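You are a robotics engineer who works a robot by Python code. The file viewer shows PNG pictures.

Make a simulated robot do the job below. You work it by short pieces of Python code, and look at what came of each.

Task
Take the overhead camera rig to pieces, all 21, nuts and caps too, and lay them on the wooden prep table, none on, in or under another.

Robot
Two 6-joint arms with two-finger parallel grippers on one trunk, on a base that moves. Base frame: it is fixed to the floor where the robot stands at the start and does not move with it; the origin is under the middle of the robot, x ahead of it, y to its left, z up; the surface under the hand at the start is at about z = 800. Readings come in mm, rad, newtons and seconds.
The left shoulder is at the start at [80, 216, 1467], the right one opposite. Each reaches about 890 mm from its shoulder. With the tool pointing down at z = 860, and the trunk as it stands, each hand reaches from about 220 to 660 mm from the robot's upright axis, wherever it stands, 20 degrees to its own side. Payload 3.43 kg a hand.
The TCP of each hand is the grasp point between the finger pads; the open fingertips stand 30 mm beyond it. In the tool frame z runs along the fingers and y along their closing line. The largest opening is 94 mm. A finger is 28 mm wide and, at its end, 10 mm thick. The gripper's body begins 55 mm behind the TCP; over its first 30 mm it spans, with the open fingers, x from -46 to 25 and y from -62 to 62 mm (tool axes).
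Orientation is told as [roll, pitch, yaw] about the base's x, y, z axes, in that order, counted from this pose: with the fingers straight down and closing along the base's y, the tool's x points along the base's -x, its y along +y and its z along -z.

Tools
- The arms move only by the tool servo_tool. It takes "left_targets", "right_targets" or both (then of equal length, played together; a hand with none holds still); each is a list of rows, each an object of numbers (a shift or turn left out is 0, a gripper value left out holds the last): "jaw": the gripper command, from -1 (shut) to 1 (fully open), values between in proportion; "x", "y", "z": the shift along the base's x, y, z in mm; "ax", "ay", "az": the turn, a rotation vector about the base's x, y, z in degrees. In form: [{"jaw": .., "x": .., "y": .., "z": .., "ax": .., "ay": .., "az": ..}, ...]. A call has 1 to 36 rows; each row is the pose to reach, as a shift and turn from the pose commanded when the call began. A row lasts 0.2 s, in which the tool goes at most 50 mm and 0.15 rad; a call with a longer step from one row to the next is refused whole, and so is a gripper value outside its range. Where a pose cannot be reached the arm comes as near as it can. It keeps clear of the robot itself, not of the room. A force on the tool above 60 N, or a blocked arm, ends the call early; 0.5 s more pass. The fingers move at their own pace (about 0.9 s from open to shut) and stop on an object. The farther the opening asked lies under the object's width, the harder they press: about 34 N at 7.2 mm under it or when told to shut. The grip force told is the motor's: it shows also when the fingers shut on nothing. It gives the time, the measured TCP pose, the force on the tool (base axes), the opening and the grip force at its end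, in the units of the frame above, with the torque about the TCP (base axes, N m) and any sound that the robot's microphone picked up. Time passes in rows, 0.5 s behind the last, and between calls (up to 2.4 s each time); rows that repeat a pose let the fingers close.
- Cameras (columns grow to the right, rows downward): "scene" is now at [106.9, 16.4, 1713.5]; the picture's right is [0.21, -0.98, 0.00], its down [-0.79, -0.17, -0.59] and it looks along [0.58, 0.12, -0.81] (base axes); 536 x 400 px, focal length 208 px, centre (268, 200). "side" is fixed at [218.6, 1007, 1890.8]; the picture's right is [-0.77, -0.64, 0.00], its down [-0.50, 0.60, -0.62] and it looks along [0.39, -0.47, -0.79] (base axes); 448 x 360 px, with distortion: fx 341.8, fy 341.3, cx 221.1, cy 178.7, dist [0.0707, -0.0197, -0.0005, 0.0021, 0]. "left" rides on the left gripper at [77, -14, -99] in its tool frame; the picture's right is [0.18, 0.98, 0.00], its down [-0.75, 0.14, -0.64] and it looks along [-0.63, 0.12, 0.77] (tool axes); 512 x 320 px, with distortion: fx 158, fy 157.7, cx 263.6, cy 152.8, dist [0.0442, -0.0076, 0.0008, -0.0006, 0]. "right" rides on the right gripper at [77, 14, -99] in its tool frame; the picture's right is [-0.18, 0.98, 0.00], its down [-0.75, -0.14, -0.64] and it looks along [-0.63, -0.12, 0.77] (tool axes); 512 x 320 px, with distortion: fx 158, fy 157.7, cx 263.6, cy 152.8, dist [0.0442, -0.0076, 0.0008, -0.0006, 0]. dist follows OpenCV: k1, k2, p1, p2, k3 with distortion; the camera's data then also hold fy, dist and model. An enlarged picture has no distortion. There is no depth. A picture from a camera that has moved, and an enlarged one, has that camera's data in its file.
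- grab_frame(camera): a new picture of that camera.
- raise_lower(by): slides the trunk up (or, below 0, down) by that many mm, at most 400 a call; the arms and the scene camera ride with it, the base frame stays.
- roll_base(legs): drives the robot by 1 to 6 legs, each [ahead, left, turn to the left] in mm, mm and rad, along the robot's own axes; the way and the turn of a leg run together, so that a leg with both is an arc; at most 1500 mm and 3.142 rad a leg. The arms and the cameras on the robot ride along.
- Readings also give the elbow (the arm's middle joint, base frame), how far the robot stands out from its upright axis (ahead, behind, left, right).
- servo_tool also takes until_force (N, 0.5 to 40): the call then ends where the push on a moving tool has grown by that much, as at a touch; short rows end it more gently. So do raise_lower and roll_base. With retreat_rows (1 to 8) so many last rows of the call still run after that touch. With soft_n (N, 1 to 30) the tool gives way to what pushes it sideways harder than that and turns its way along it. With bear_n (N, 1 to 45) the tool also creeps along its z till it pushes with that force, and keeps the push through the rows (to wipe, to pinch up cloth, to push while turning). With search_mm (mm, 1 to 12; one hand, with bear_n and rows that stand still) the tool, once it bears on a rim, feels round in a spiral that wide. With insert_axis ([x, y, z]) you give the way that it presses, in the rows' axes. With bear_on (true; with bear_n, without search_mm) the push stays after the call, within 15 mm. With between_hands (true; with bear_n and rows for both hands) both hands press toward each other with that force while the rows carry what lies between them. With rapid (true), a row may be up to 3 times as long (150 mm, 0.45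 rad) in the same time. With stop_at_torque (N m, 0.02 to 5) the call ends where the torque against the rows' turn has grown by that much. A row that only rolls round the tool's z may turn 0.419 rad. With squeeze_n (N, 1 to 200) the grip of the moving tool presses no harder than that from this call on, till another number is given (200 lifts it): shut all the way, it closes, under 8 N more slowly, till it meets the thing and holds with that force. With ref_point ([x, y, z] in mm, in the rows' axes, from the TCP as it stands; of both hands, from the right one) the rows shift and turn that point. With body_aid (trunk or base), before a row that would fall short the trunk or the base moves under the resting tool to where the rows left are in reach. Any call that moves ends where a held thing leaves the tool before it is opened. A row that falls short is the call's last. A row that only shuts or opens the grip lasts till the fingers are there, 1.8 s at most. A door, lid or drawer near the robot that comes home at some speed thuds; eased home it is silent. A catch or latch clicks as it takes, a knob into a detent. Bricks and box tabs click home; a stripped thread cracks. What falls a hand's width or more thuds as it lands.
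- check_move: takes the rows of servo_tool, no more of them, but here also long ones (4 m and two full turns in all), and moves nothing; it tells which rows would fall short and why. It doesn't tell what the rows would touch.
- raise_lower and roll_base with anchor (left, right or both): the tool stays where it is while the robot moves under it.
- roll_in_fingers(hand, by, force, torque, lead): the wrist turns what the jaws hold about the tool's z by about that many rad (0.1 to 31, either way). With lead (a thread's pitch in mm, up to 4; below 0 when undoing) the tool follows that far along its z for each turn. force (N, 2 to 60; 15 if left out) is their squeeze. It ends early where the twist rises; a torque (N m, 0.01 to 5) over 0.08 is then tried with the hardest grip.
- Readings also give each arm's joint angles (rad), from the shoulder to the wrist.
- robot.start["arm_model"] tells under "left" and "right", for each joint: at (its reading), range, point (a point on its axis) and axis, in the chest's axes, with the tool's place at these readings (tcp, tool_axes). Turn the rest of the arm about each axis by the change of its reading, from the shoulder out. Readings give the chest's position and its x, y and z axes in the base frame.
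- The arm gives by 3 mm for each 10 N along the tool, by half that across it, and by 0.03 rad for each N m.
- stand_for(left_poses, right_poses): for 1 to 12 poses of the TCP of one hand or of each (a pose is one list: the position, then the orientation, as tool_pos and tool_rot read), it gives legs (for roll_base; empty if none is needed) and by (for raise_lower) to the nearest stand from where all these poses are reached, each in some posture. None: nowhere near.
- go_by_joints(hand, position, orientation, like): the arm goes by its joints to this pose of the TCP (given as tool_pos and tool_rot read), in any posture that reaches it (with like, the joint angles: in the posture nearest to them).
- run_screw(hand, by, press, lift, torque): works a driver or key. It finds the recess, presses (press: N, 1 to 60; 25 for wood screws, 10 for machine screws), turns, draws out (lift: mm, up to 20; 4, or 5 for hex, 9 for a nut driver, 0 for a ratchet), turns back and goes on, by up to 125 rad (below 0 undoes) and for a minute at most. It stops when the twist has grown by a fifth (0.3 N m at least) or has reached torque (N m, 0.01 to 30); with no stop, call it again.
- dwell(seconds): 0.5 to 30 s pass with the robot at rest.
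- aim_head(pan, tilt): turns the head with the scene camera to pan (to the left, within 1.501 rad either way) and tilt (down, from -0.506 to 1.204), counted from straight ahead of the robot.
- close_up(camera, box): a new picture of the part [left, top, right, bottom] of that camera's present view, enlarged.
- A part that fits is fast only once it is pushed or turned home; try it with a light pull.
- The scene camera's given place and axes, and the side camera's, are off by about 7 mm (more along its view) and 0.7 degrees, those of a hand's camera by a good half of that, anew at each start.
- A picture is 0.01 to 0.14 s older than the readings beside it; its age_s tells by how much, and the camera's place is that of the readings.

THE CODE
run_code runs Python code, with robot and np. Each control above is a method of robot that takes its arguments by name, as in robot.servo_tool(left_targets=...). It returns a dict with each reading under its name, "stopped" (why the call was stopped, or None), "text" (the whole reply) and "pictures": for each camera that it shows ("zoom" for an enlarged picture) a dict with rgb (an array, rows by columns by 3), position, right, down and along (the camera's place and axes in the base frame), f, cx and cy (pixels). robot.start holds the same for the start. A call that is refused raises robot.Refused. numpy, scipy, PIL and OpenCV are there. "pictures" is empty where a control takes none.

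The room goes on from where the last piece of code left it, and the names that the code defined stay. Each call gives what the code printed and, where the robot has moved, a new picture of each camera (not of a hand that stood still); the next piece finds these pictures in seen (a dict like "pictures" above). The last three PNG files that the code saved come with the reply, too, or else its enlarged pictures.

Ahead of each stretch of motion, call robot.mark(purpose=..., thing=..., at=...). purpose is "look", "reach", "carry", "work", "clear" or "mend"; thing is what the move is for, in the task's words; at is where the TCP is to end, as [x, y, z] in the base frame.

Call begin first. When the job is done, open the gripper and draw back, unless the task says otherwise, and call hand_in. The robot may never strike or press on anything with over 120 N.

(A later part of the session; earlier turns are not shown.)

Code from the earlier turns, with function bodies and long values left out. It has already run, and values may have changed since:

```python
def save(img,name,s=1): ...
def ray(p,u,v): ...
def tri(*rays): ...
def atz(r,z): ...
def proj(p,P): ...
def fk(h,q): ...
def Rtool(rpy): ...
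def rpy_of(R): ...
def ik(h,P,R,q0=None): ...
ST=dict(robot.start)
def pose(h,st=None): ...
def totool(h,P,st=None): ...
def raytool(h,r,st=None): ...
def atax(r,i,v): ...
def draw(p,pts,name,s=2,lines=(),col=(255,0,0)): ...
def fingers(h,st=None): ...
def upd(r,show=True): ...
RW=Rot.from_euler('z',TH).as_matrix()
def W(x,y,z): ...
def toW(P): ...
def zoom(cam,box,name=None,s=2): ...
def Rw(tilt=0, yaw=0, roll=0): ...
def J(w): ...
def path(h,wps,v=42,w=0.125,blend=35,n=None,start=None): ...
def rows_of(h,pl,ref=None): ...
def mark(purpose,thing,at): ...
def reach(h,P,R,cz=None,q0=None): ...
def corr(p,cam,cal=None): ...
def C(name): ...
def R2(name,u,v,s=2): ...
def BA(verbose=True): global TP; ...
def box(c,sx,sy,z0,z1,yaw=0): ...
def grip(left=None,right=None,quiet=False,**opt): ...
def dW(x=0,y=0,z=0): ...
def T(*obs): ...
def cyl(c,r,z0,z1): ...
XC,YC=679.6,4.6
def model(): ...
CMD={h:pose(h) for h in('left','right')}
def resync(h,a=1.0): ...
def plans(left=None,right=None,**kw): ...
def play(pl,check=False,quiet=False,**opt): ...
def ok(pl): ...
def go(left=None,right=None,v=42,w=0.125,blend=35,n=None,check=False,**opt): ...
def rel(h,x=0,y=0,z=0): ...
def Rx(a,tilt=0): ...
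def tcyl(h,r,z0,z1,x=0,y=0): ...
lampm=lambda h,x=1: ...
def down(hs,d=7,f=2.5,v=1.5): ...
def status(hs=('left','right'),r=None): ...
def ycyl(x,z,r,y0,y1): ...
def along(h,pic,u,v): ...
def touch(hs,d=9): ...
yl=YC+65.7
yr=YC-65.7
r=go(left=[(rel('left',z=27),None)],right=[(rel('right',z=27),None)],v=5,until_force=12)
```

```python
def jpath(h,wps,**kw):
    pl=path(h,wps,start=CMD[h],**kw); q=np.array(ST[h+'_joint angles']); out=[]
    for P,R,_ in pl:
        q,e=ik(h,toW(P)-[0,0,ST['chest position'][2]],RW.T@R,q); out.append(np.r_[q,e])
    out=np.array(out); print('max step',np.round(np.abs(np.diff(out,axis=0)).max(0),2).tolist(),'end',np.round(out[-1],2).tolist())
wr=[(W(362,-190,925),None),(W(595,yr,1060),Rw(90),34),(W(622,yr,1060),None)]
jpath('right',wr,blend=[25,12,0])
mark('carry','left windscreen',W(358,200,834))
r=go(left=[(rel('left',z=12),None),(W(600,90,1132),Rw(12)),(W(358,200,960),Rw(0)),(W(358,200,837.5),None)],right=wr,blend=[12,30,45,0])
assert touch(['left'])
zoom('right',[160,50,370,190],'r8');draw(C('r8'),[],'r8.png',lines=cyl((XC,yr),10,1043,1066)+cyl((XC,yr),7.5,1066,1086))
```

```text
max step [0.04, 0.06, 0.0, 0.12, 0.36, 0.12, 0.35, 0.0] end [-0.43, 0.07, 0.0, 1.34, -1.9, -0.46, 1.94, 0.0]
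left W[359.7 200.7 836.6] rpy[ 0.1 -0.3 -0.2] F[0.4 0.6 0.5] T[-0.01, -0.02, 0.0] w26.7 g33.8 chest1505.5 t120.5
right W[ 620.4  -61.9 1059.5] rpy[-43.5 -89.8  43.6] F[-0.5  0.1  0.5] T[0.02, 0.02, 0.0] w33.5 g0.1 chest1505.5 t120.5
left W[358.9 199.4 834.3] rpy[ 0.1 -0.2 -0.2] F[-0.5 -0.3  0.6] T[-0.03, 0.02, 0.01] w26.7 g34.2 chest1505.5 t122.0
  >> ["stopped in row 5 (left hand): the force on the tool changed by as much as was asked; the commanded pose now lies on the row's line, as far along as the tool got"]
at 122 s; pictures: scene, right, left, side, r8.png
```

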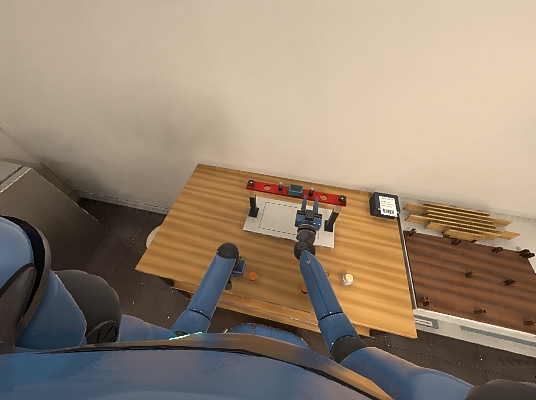

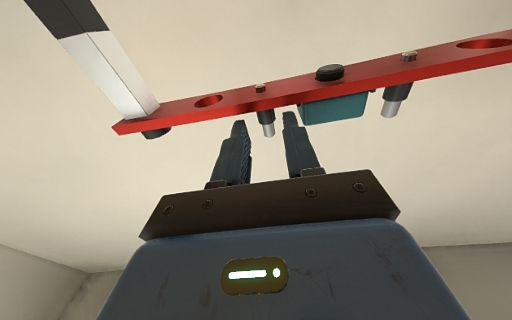

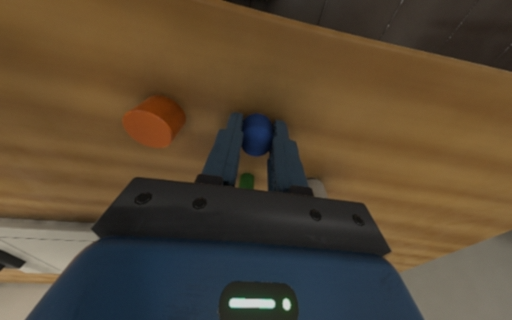

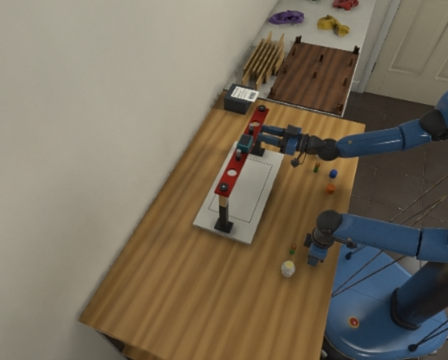

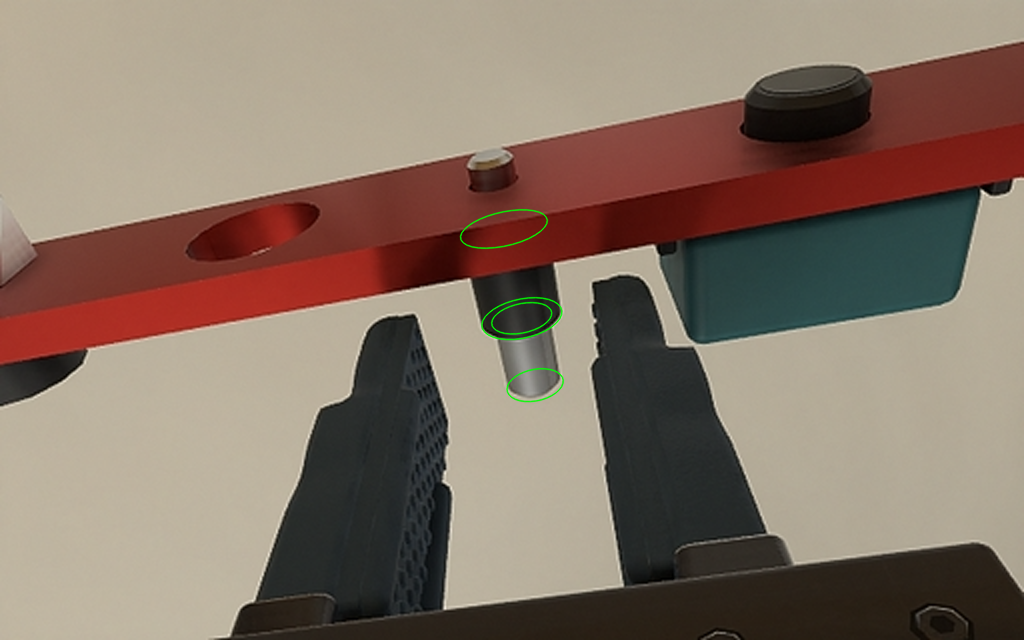

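```python
mark('reach','right microphone',W(657.3,yr,1060))
r=go(right=[(W(657.3,-61.6,1060.3),Rw(90))],v=20)
grip(left=40,right=0)
mark('work','right microphone',rel('right',z=26))
r=go(left=[(rel('left',z=26),None)],right=[(rel('right',z=26),None)],v=4,until_force=12)
zoom('right',[160,50,370,190],'r8');zoom('side',[225,95,290,160],'c7')
```

```text
right W[ 655.5  -61.1 1060.1] rpy[-56.  -89.8  56.1] F[ 0.   0.4 -0.3] T[0.01, 0.01, -0.02] w33.5 g0.0 chest1505.5 t123.0
left W[359.6 199.4 832.2] rpy[ 0.1 -0.2 -0.2] F[-0.3 -0.1 -0.5] T[0.01, 0.01, 0.03] w40.2 g0.0 chest1505.4 t123.8
right W[ 655.5  -61.1 1059.7] rpy[-44.2 -89.7  44.3] F[-0.7  0.7  0.8] T[0.0, 0.0, -0.02] w18.4 g33.9 chest1505.4 t123.8
left W[359.5 199.6 858.2] rpy[ 0.1 -0.2 -0.2] F[ 0.6 -0.1  0.7] T[-0.0, -0.01, 0.01] w40.2 g0.0 chest1505.5 t125.9
right W[ 657.6  -61.8 1086.6] rpy[-31.7 -89.8  31.9] F[ 0.6  0.1 -0.3] T[0.03, 0.03, -0.02] w18.4 g34.0 chest1505.5 t125.9
at 126 s; pictures: scene, right, left, side, r8.png, c7.png
```

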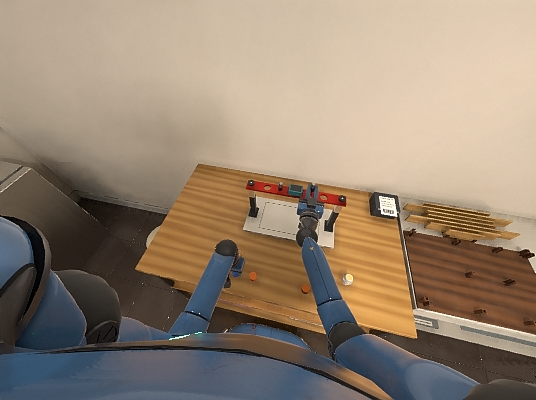

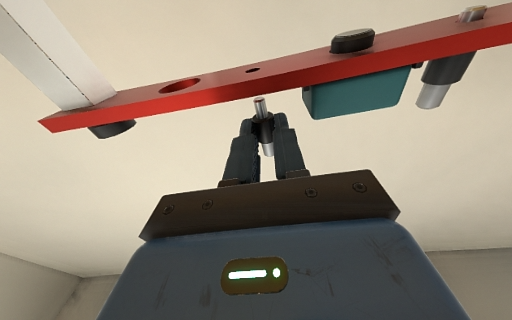

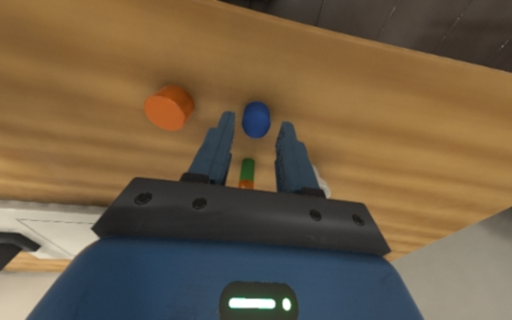

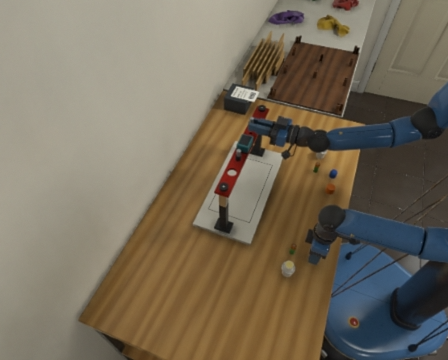

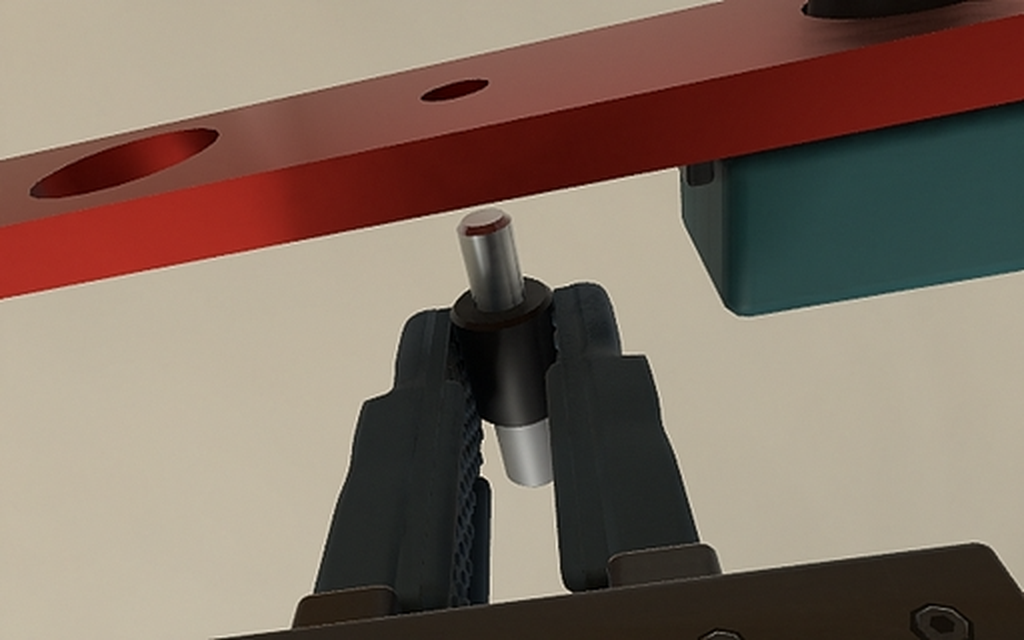

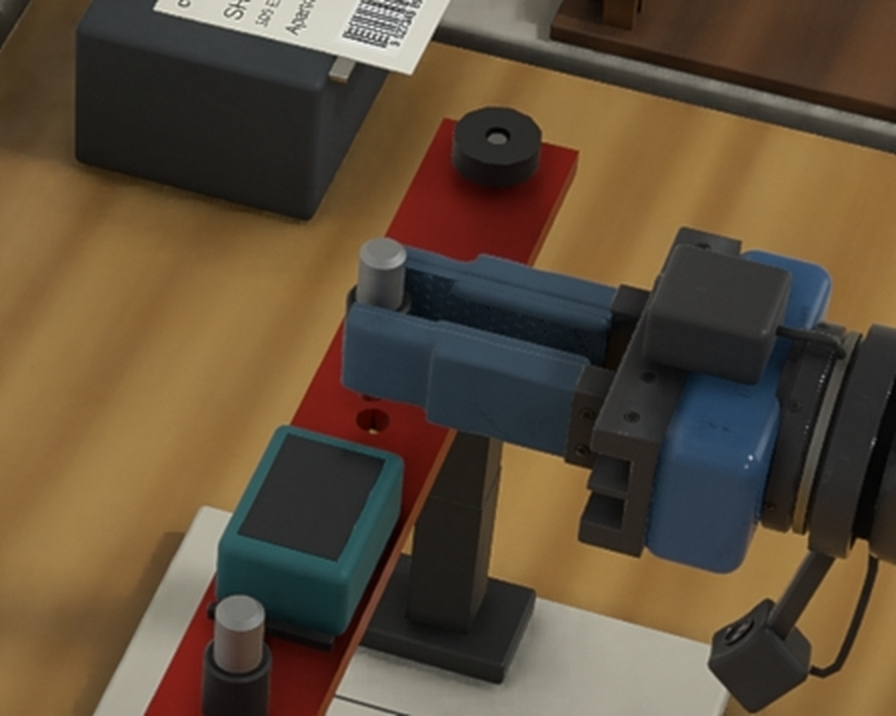

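```python
mark('carry','right microphone',W(440,-100,832.5))
r=go(right=[(W(605,-65,1086),None),(W(440,-100,905),Rw(0)),(W(440,-100,836.5),None)],
     left=[(W(361,200,925),None),(W(595,yl,1060),Rw(90),34),(W(622,yl,1060),None)],blend=[25,20,0])
assert touch(['right'])
zoom('left',[160,50,370,190],'l8');draw(C('l8'),[],'l8.png',lines=cyl((XC,yl),10,1043,1066)+cyl((XC,yl),7.5,1066,1086))
zoom('right',[190,60,340,160],'r8')
```

```text
left W[ 621.6   68.9 1057.2] rpy[ 15.  -89.7 -15.2] F[-0.  -0.1  0. ] T[-0.01, 0.0, 0.0] w33.8 g0.0 chest1505.5 t129.8
right W[ 439.8 -100.5  837.7] rpy[-0.2  0.1 -0. ] F[ 1. -0.  0.] T[0.0, 0.01, -0.02] w18.4 g33.6 chest1505.5 t129.8
right W[ 439.6 -100.1  834.9] rpy[-0.2  0.1 -0. ] F[1.3 0.4 0.4] T[0.01, 0.02, 0.01] w18.4 g33.8 chest1505.5 t131.0
  >> ["stopped in row 4 (right hand): the force on the tool changed by as much as was asked; the commanded pose now lies on the row's line, as far along as the tool got"]
at 131 s; pictures: scene, right, left, side, l8.png, r8.png
```

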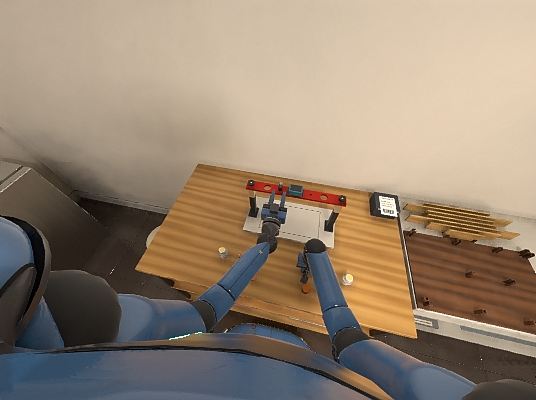

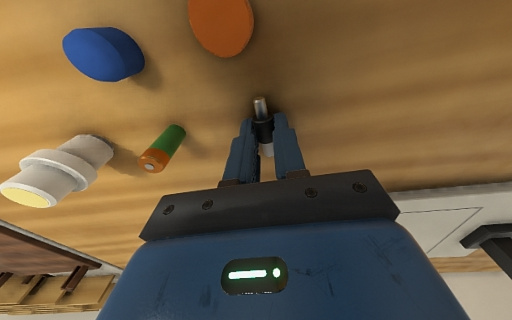

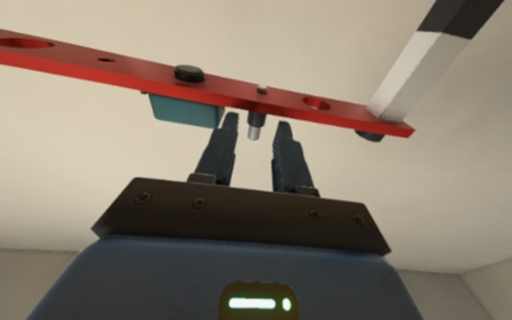

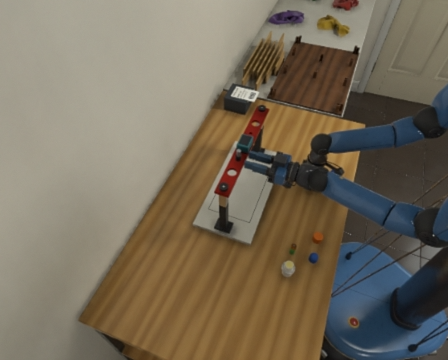

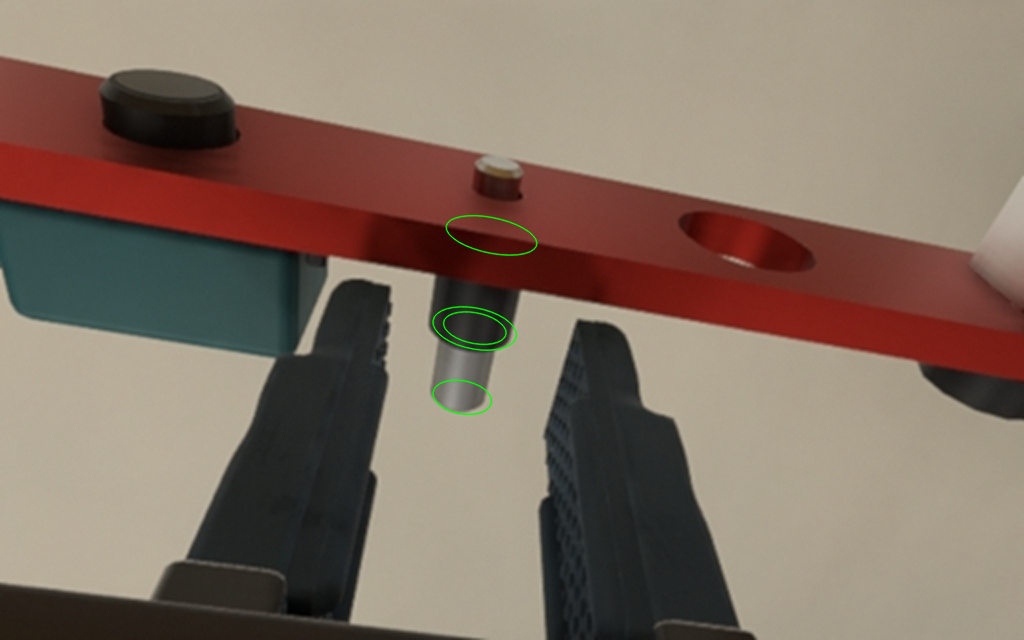

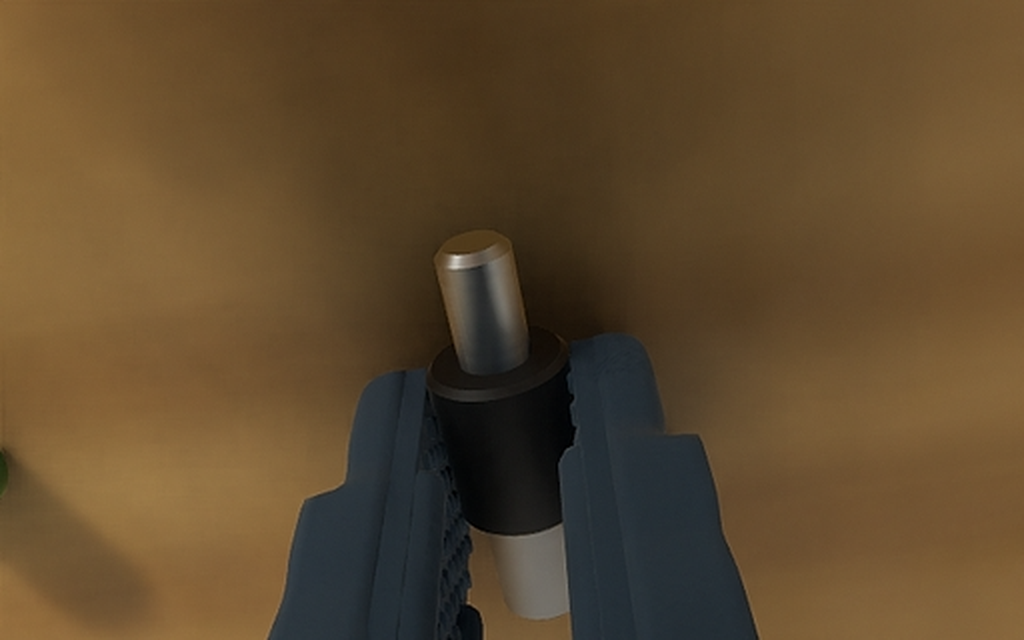

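```python
resync('left',0.8)
mark('reach','left microphone',W(657,yl,1060.5))
r=go(left=[(W(630,70,1060.5),Rw(90)),(W(657,70,1060.5),None)],right=[(None,None,26)],v=20,blend=4)
grip(left=0)
mark('work','left microphone',rel('left',z=26))
r=go(left=[(rel('left',z=26),None)],right=[(rel('right',z=26),None,30)],v=5,until_force=12)
zoom('right',[160,50,370,190],'r8');zoom('left',[160,50,370,190],'l8')
```

```text
left W[ 656.7   70.3 1060.5] rpy[  8.9 -89.6  -9. ] F[-0.3  0.5  0. ] T[-0.0, 0.03, -0.01] w33.8 g0.2 chest1505.5 t132.3
right W[ 437.8 -100.2  835.7] rpy[-0.2  0.1 -0. ] F[-0.8 -0.1  0. ] T[-0.02, -0.02, -0.02] w26.6 g0.1 chest1505.5 t132.3
left W[ 656.7   70.6 1060.5] rpy[ 89.6 -90.  -89.8] F[-0.8  0.2 -0.4] T[-0.01, 0.03, 0.01] w18.6 g33.4 chest1505.5 t133.2
left W[ 656.1   71.2 1086.2] rpy[ 83.3 -89.9 -83.3] F[ 0.2 -0.1  0.1] T[-0.01, -0.01, -0.02] w18.6 g34.1 chest1505.5 t135.1
right W[ 438.9 -100.3  861.4] rpy[-0.2  0.1 -0. ] F[-0.1  0.8 -0.6] T[0.02, 0.0, -0.01] w29.6 g0.1 chest1505.5 t135.1
at 135 s; pictures: scene, right, left, side, r8.png, l8.png
```

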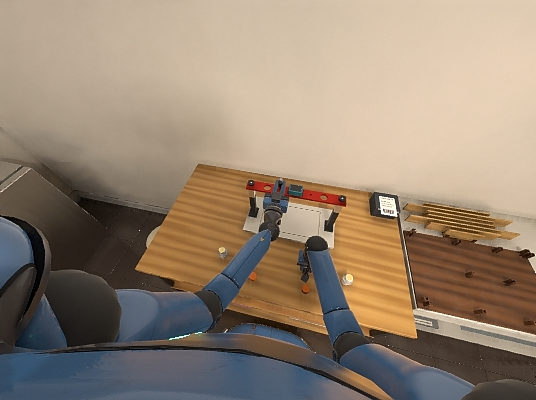

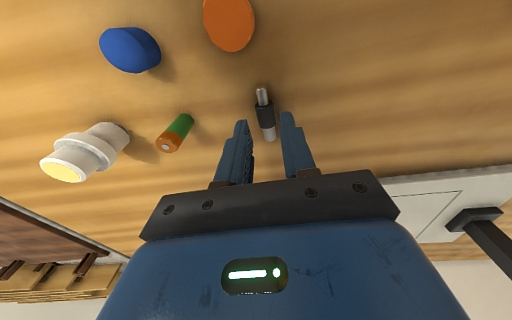

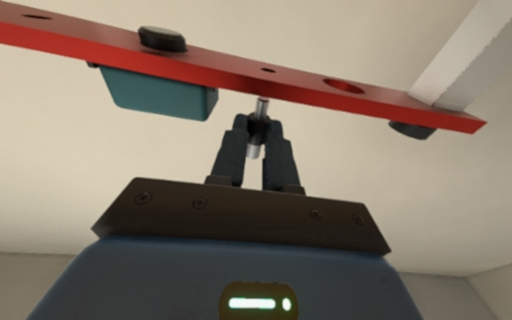

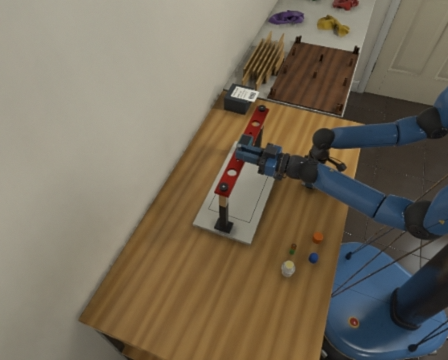

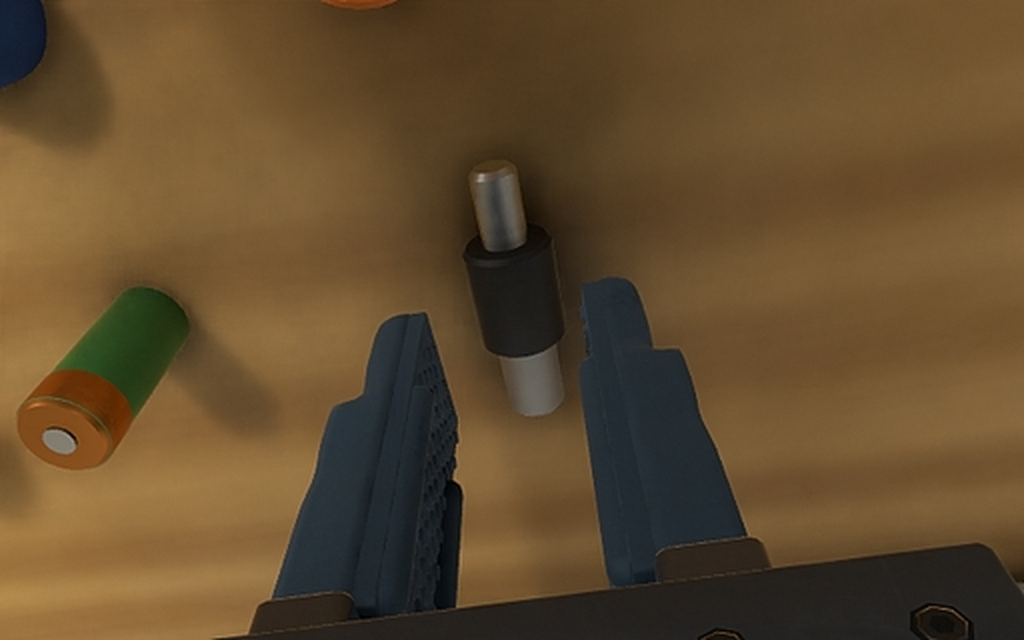

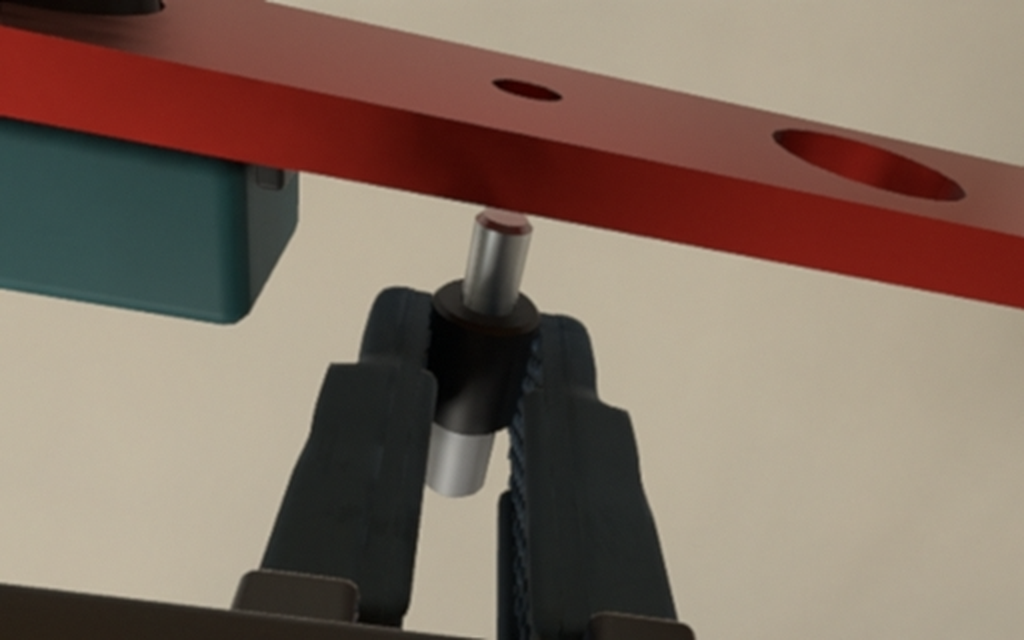

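```python
mark('carry','left microphone',W(440,118,833))
r=go(left=[(W(605,75,1086),None),(W(440,118,905),Rw(0)),(W(440,118,837),None)],
     right=[(W(441,-100,915),None),(W(570,-60,1055),Rw(80),76)],blend=[25,20,0])
assert touch(['left'])
mark('clear','left microphone',rel('left',z=30))
r=go(left=[(None,None,26)],n=4,quiet=True)
r=go(left=[(rel('left',z=26),None,30)],v=10)
wr=[(W(610,YC,1064),Rw(90)),(W(654.5,YC,1064),None)]
jpath('right',wr)
zoom('left',[160,50,370,190],'l8');zoom('scene',[240,170,350,215],'c6');draw(C('c6'),[],'c6.png',lines=box((XC,YC),40,56,1043,1071)+cyl((XC,YC+194.6),14,1048,1058.3)+cyl((XC,YC-194.6),14,1048,1058.3))
```

```text
left W[442.3 119.5 837.4] rpy[ 0.2 -0.2  0. ] F[ 0.9 -0.9  0.2] T[-0.02, -0.02, -0.02] w18.6 g33.8 chest1505.5 t139.0
right W[ 570.8  -62.4 1054.6] rpy[  1.1 -79.9  -0.9] F[-0.3 -0.4  0.2] T[-0.02, 0.03, -0.01] w76.0 g0.1 chest1505.5 t139.0
left W[440.6 117.9 834.3] rpy[ 0.2 -0.2  0. ] F[-0.5  0.3  1.2] T[0.0, 0.04, -0.01] w18.6 g33.8 chest1505.4 t140.3
  >> ["stopped in row 4 (left hand): the force on the tool changed by as much as was asked; the commanded pose now lies on the row's line, as far along as the tool got"]
left W[441.3 118.6 859.8] rpy[ 0.2 -0.2  0. ] F[-0.2 -0.6 -0.9] T[0.01, 0.03, -0.01] w29.4 g0.1 chest1505.5 t143.2
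max step [0.04, 0.1, 0.0, 0.15, 0.22, 0.04, 0.21, 0.0] end [-0.54, 0.25, 0.0, 1.11, -1.9, -0.57, 1.95, 0.0]
at 143 s; pictures: scene, right, left, side, l8.png, c6.png
```

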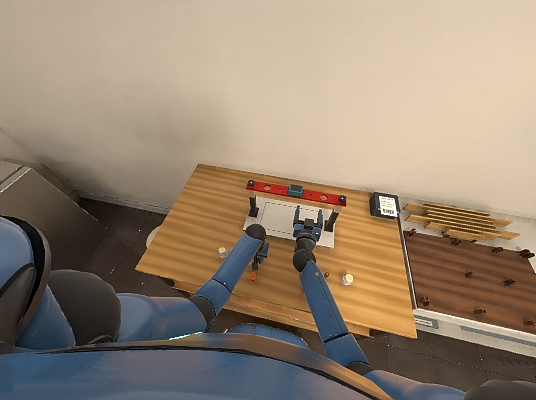

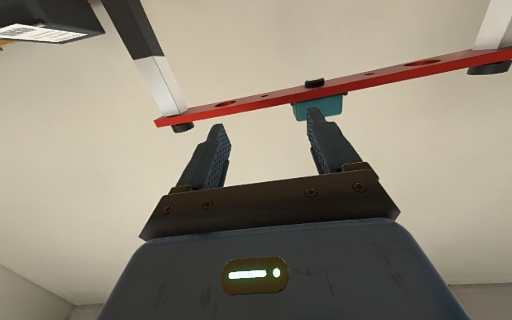

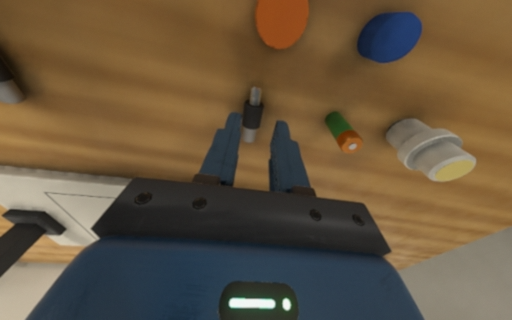

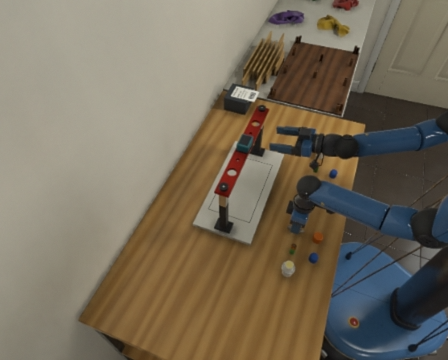

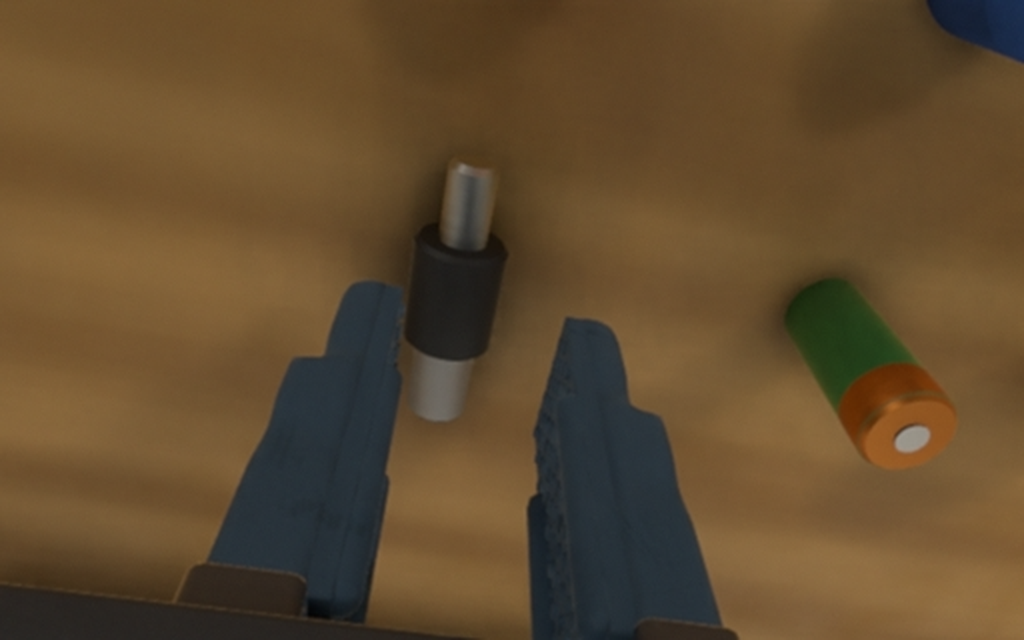

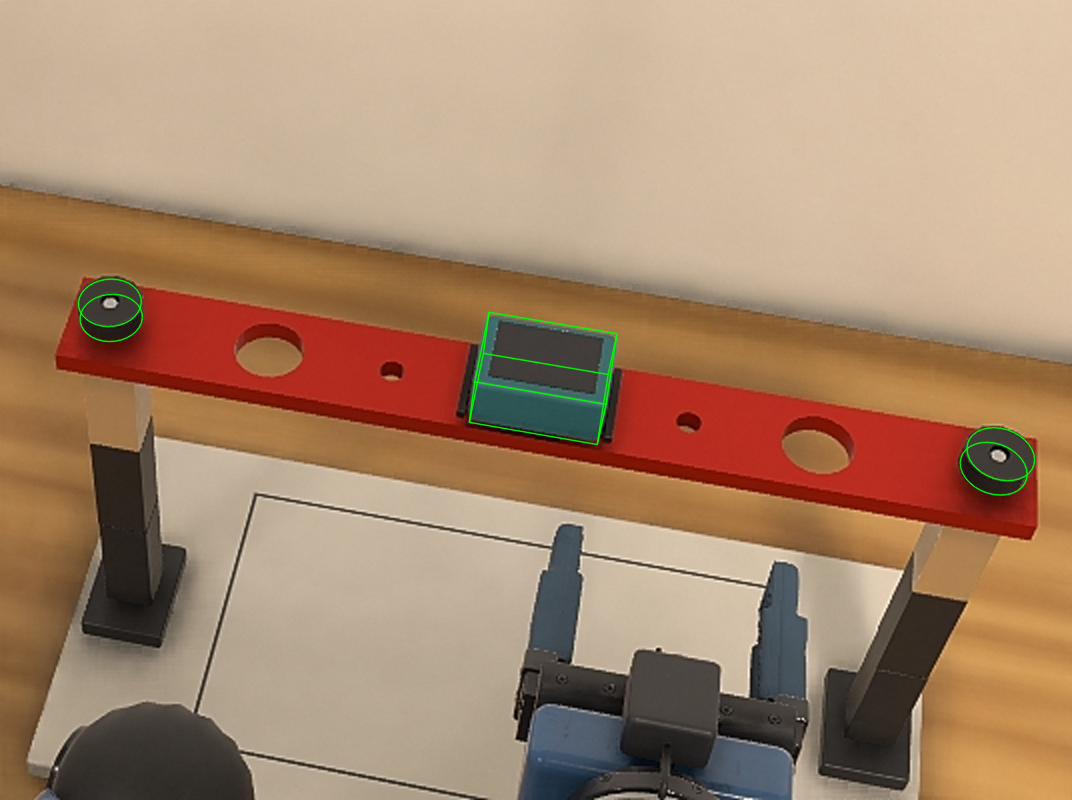

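```python
nL=np.array([680.4,199.2]); nR=np.array([679.4,-190.4])
mark('reach','camera',W(654.5,YC,1064))
r=go(left=[(W(445,122,925),None),(W(620,nL[1],1098),Rw(0),44),(W(nL[0],nL[1],1098),None)],
     right=[(W(580,-50,1060),Rw(85)),(W(612,YC,1064),Rw(90)),(W(654.5,YC,1064),None)],blend=[20,12,0])
zoom('right',[160,50,370,190],'r8');draw(C('r8'),[],'r8.png',lines=box((XC,YC),40,56,1043,1071))
zoom('left',[160,50,370,190],'l8');draw(C('l8'),[],'l8.png',lines=cyl(nL,14.5,1048,1058.3))
```

```text
left W[ 678.2  199.9 1097.6] rpy[-0.1  0.2 -0. ] F[-0.2 -0.   0.7] T[-0.02, 0.01, 0.0] w44.5 g0.1 chest1505.5 t145.9
right W[ 655.8    2.8 1063.4] rpy[ 41.5 -90.  -41.6] F[-0.1  0.3 -0.2] T[-0.01, 0.03, 0.0] w76.0 g0.0 chest1505.5 t145.9
at 146 s; pictures: scene, right, left, side, r8.png, l8.png
```

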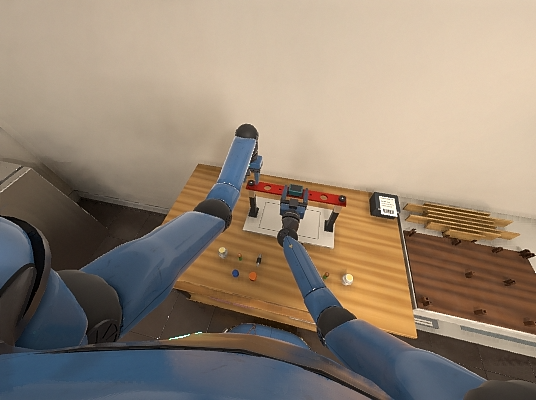

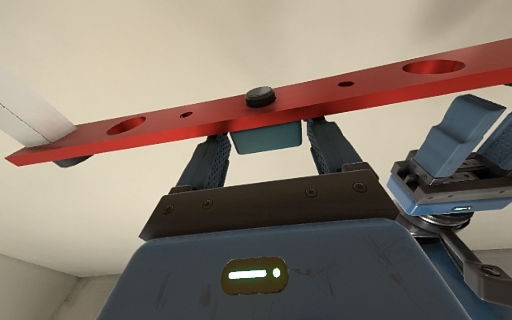

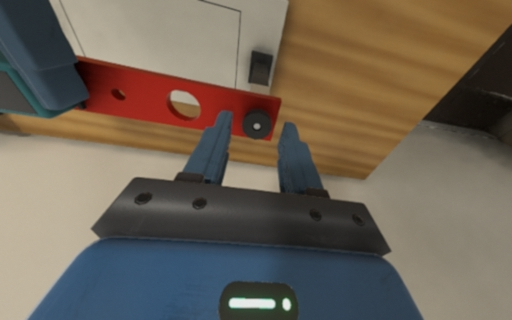

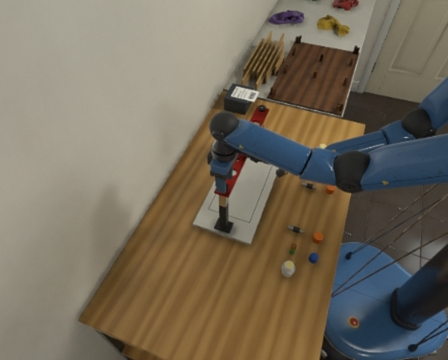

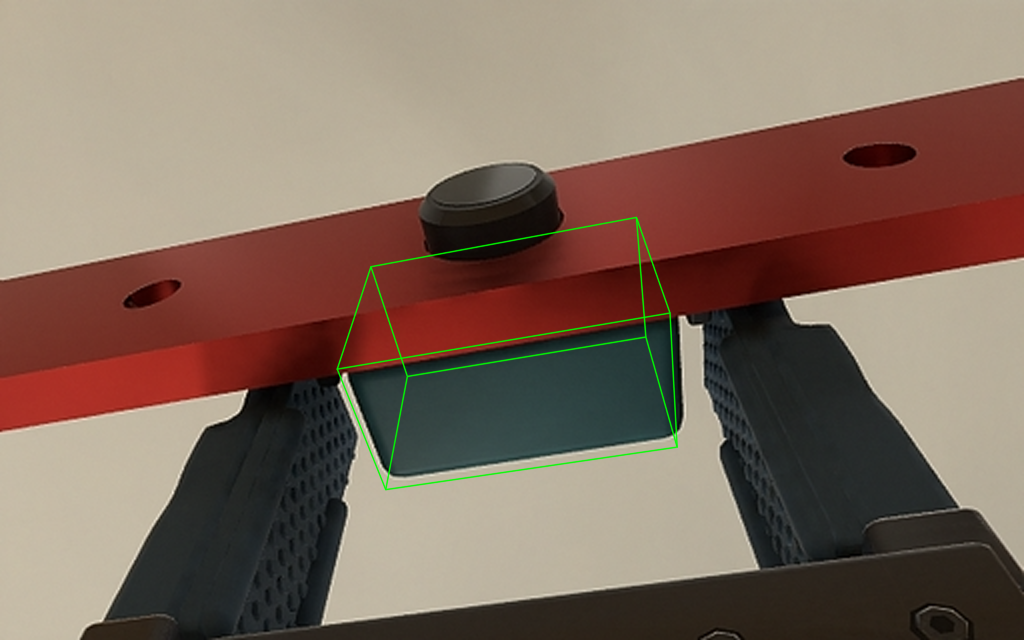

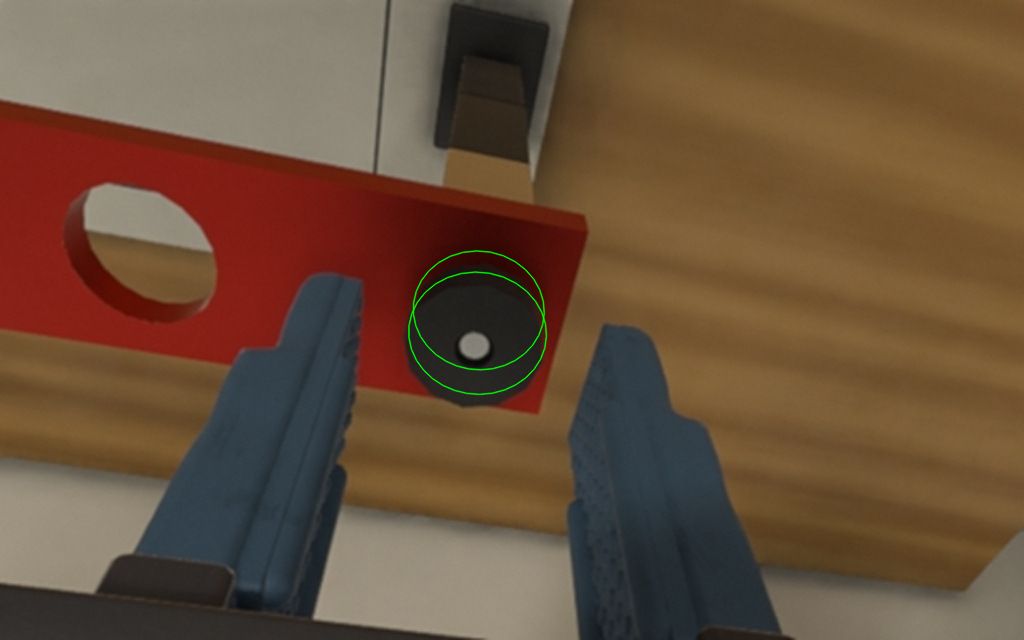

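```python
r=go(right=[(rel('right',y=2),None,0)],n=4)
mark('work','camera',rel('right',z=28))
r=go(right=[(rel('right',z=28),None)],v=5,until_force=12)
zoom('right',[160,50,370,190],'r8');zoom('side',[215,105,285,175],'c7')
```

```text
right W[ 656.3    6.  1064.4] rpy[-177.2  -89.9  177.1] F[-0.4 -2.1  1.6] T[-0.03, 0.03, 0.02] w56.9 g33.8 chest1505.5 t147.6
right W[ 656.1    5.4 1091.4] rpy[ 31.3 -90.  -31.3] F[-0.8 -0.7 -1.5] T[-0.03, 0.02, 0.0] w56.9 g34.1 chest1505.5 t149.5
at 149 s; pictures: scene, right, side, r8.png, c7.png
```

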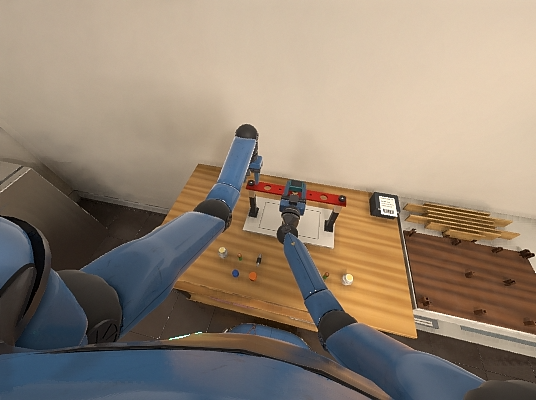

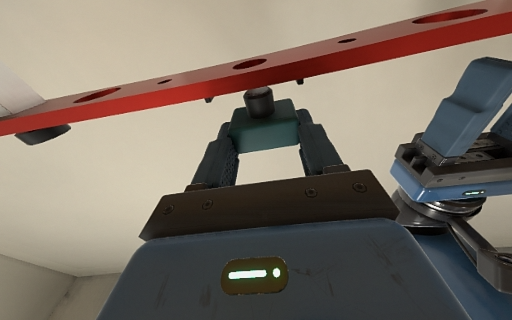

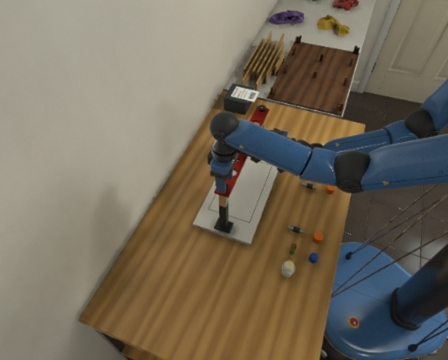

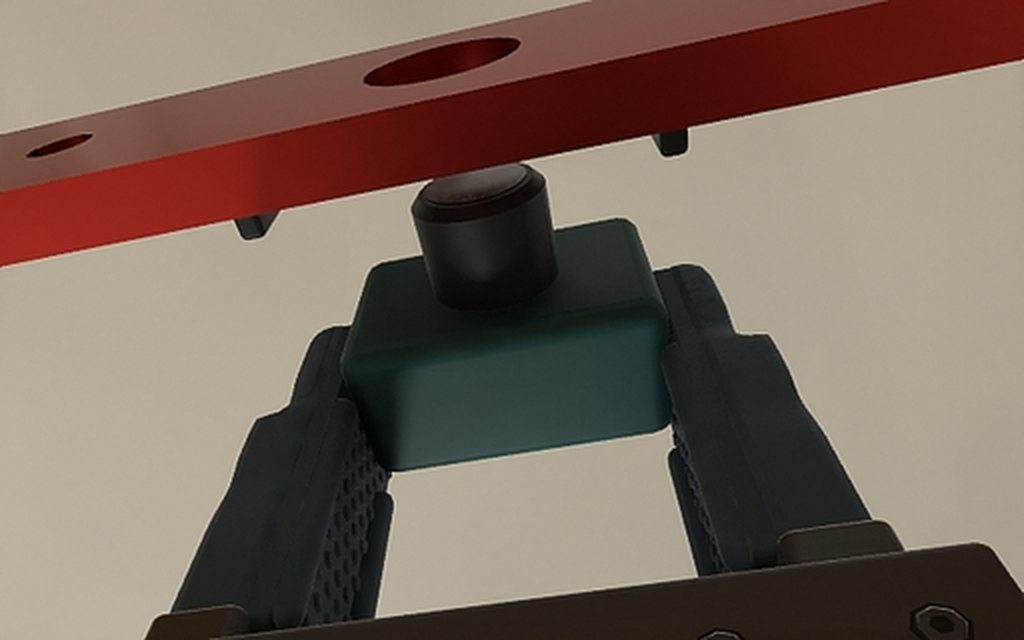

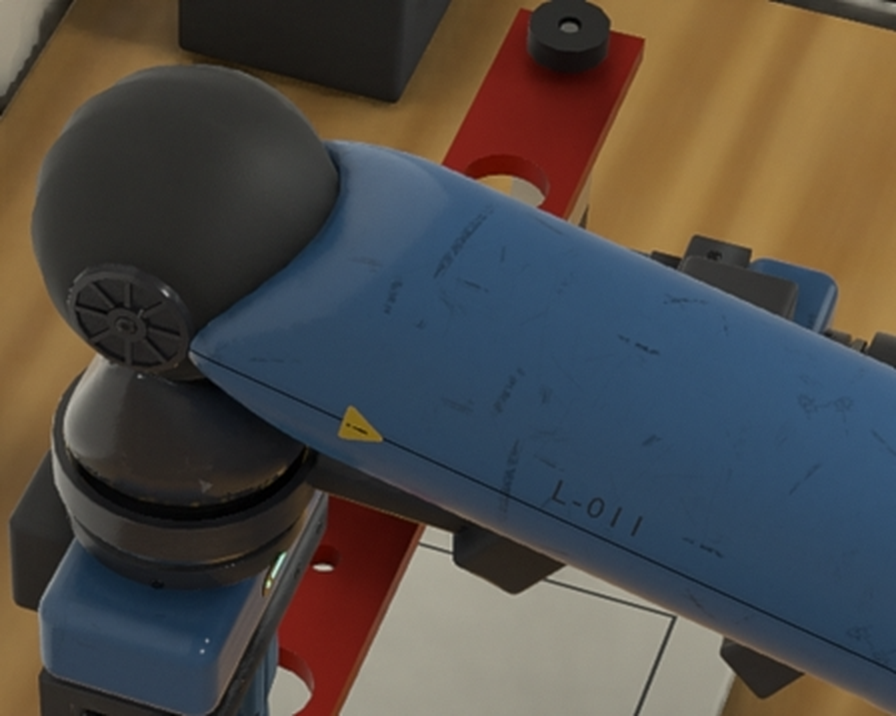

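```python
mark('carry','camera',W(375,5,844))
r=go(right=[(W(590,5,1092),None),(W(375,5,915),Rw(0)),(W(375,5,848),None)],blend=[25,20,0])
assert touch(['right'])
mark('clear','camera',rel('right',z=50))
grip(right=72,quiet=True)
mark('reach','nuts',W(nR[0],nR[1],1076))
r=go(right=[(W(375,5,915),None),(W(615,nR[1],1098),Rw(0),44),(W(nR[0],nR[1],1098),None)],blend=[25,20,0])
r=go(left=[(W(nL[0]+1,nL[1],1076.5),Rw(0))],right=[(W(nR[0],nR[1],1076.5),Rw(0))],v=12)
zoom('right',[190,60,340,160],'r8');draw(C('r8'),[],'r8.png',lines=tcyl('right',14.5,18.2,28.5))
zoom('left',[190,60,340,160],'l8');draw(C('l8'),[],'l8.png',lines=tcyl('left',14.5,18.2,28.5))
zoom('scene',[200,225,370,315],'c6')
```

```text
right W[376.6   4.4 847.1] rpy[-0.1 -0.2 -0. ] F[-0.7  0.5  0. ] T[-0.02, 0.05, 0.03] w56.9 g33.8 chest1505.5 t153.5
right W[374.6   6.3 847.2] rpy[-0.1 -0.2 -0. ] F[ 0.8 -0.5 -0.1] T[-0.05, -0.03, 0.01] w56.9 g33.6 chest1505.4 t154.6
  >> ["stopped in row 3 (right hand): the force on the tool changed by as much as was asked; the commanded pose now lies on the row's line, as far along as the tool got"]
right W[ 679.8 -194.8 1099.7] rpy[-0.1  0.3 -0. ] F[ 0.1 -0.1  0.8] T[-0.01, 0.03, -0.01] w44.1 g0.0 chest1505.5 t158.6
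left W[ 682.3  200.1 1077.5] rpy[-0.1  0.2 -0. ] F[ 0.2  0.3 -0.2] T[0.03, 0.01, 0.02] w44.5 g0.0 chest1505.5 t159.7
right W[ 679.1 -187.3 1074.8] rpy[-0.1  0.2 -0. ] F[ 0.3 -0.5 -0.3] T[0.01, 0.01, -0.04] w44.1 g0.1 chest1505.5 t159.7
at 160 s; pictures: scene, right, left, side, r8.png, l8.png, c6.png
```

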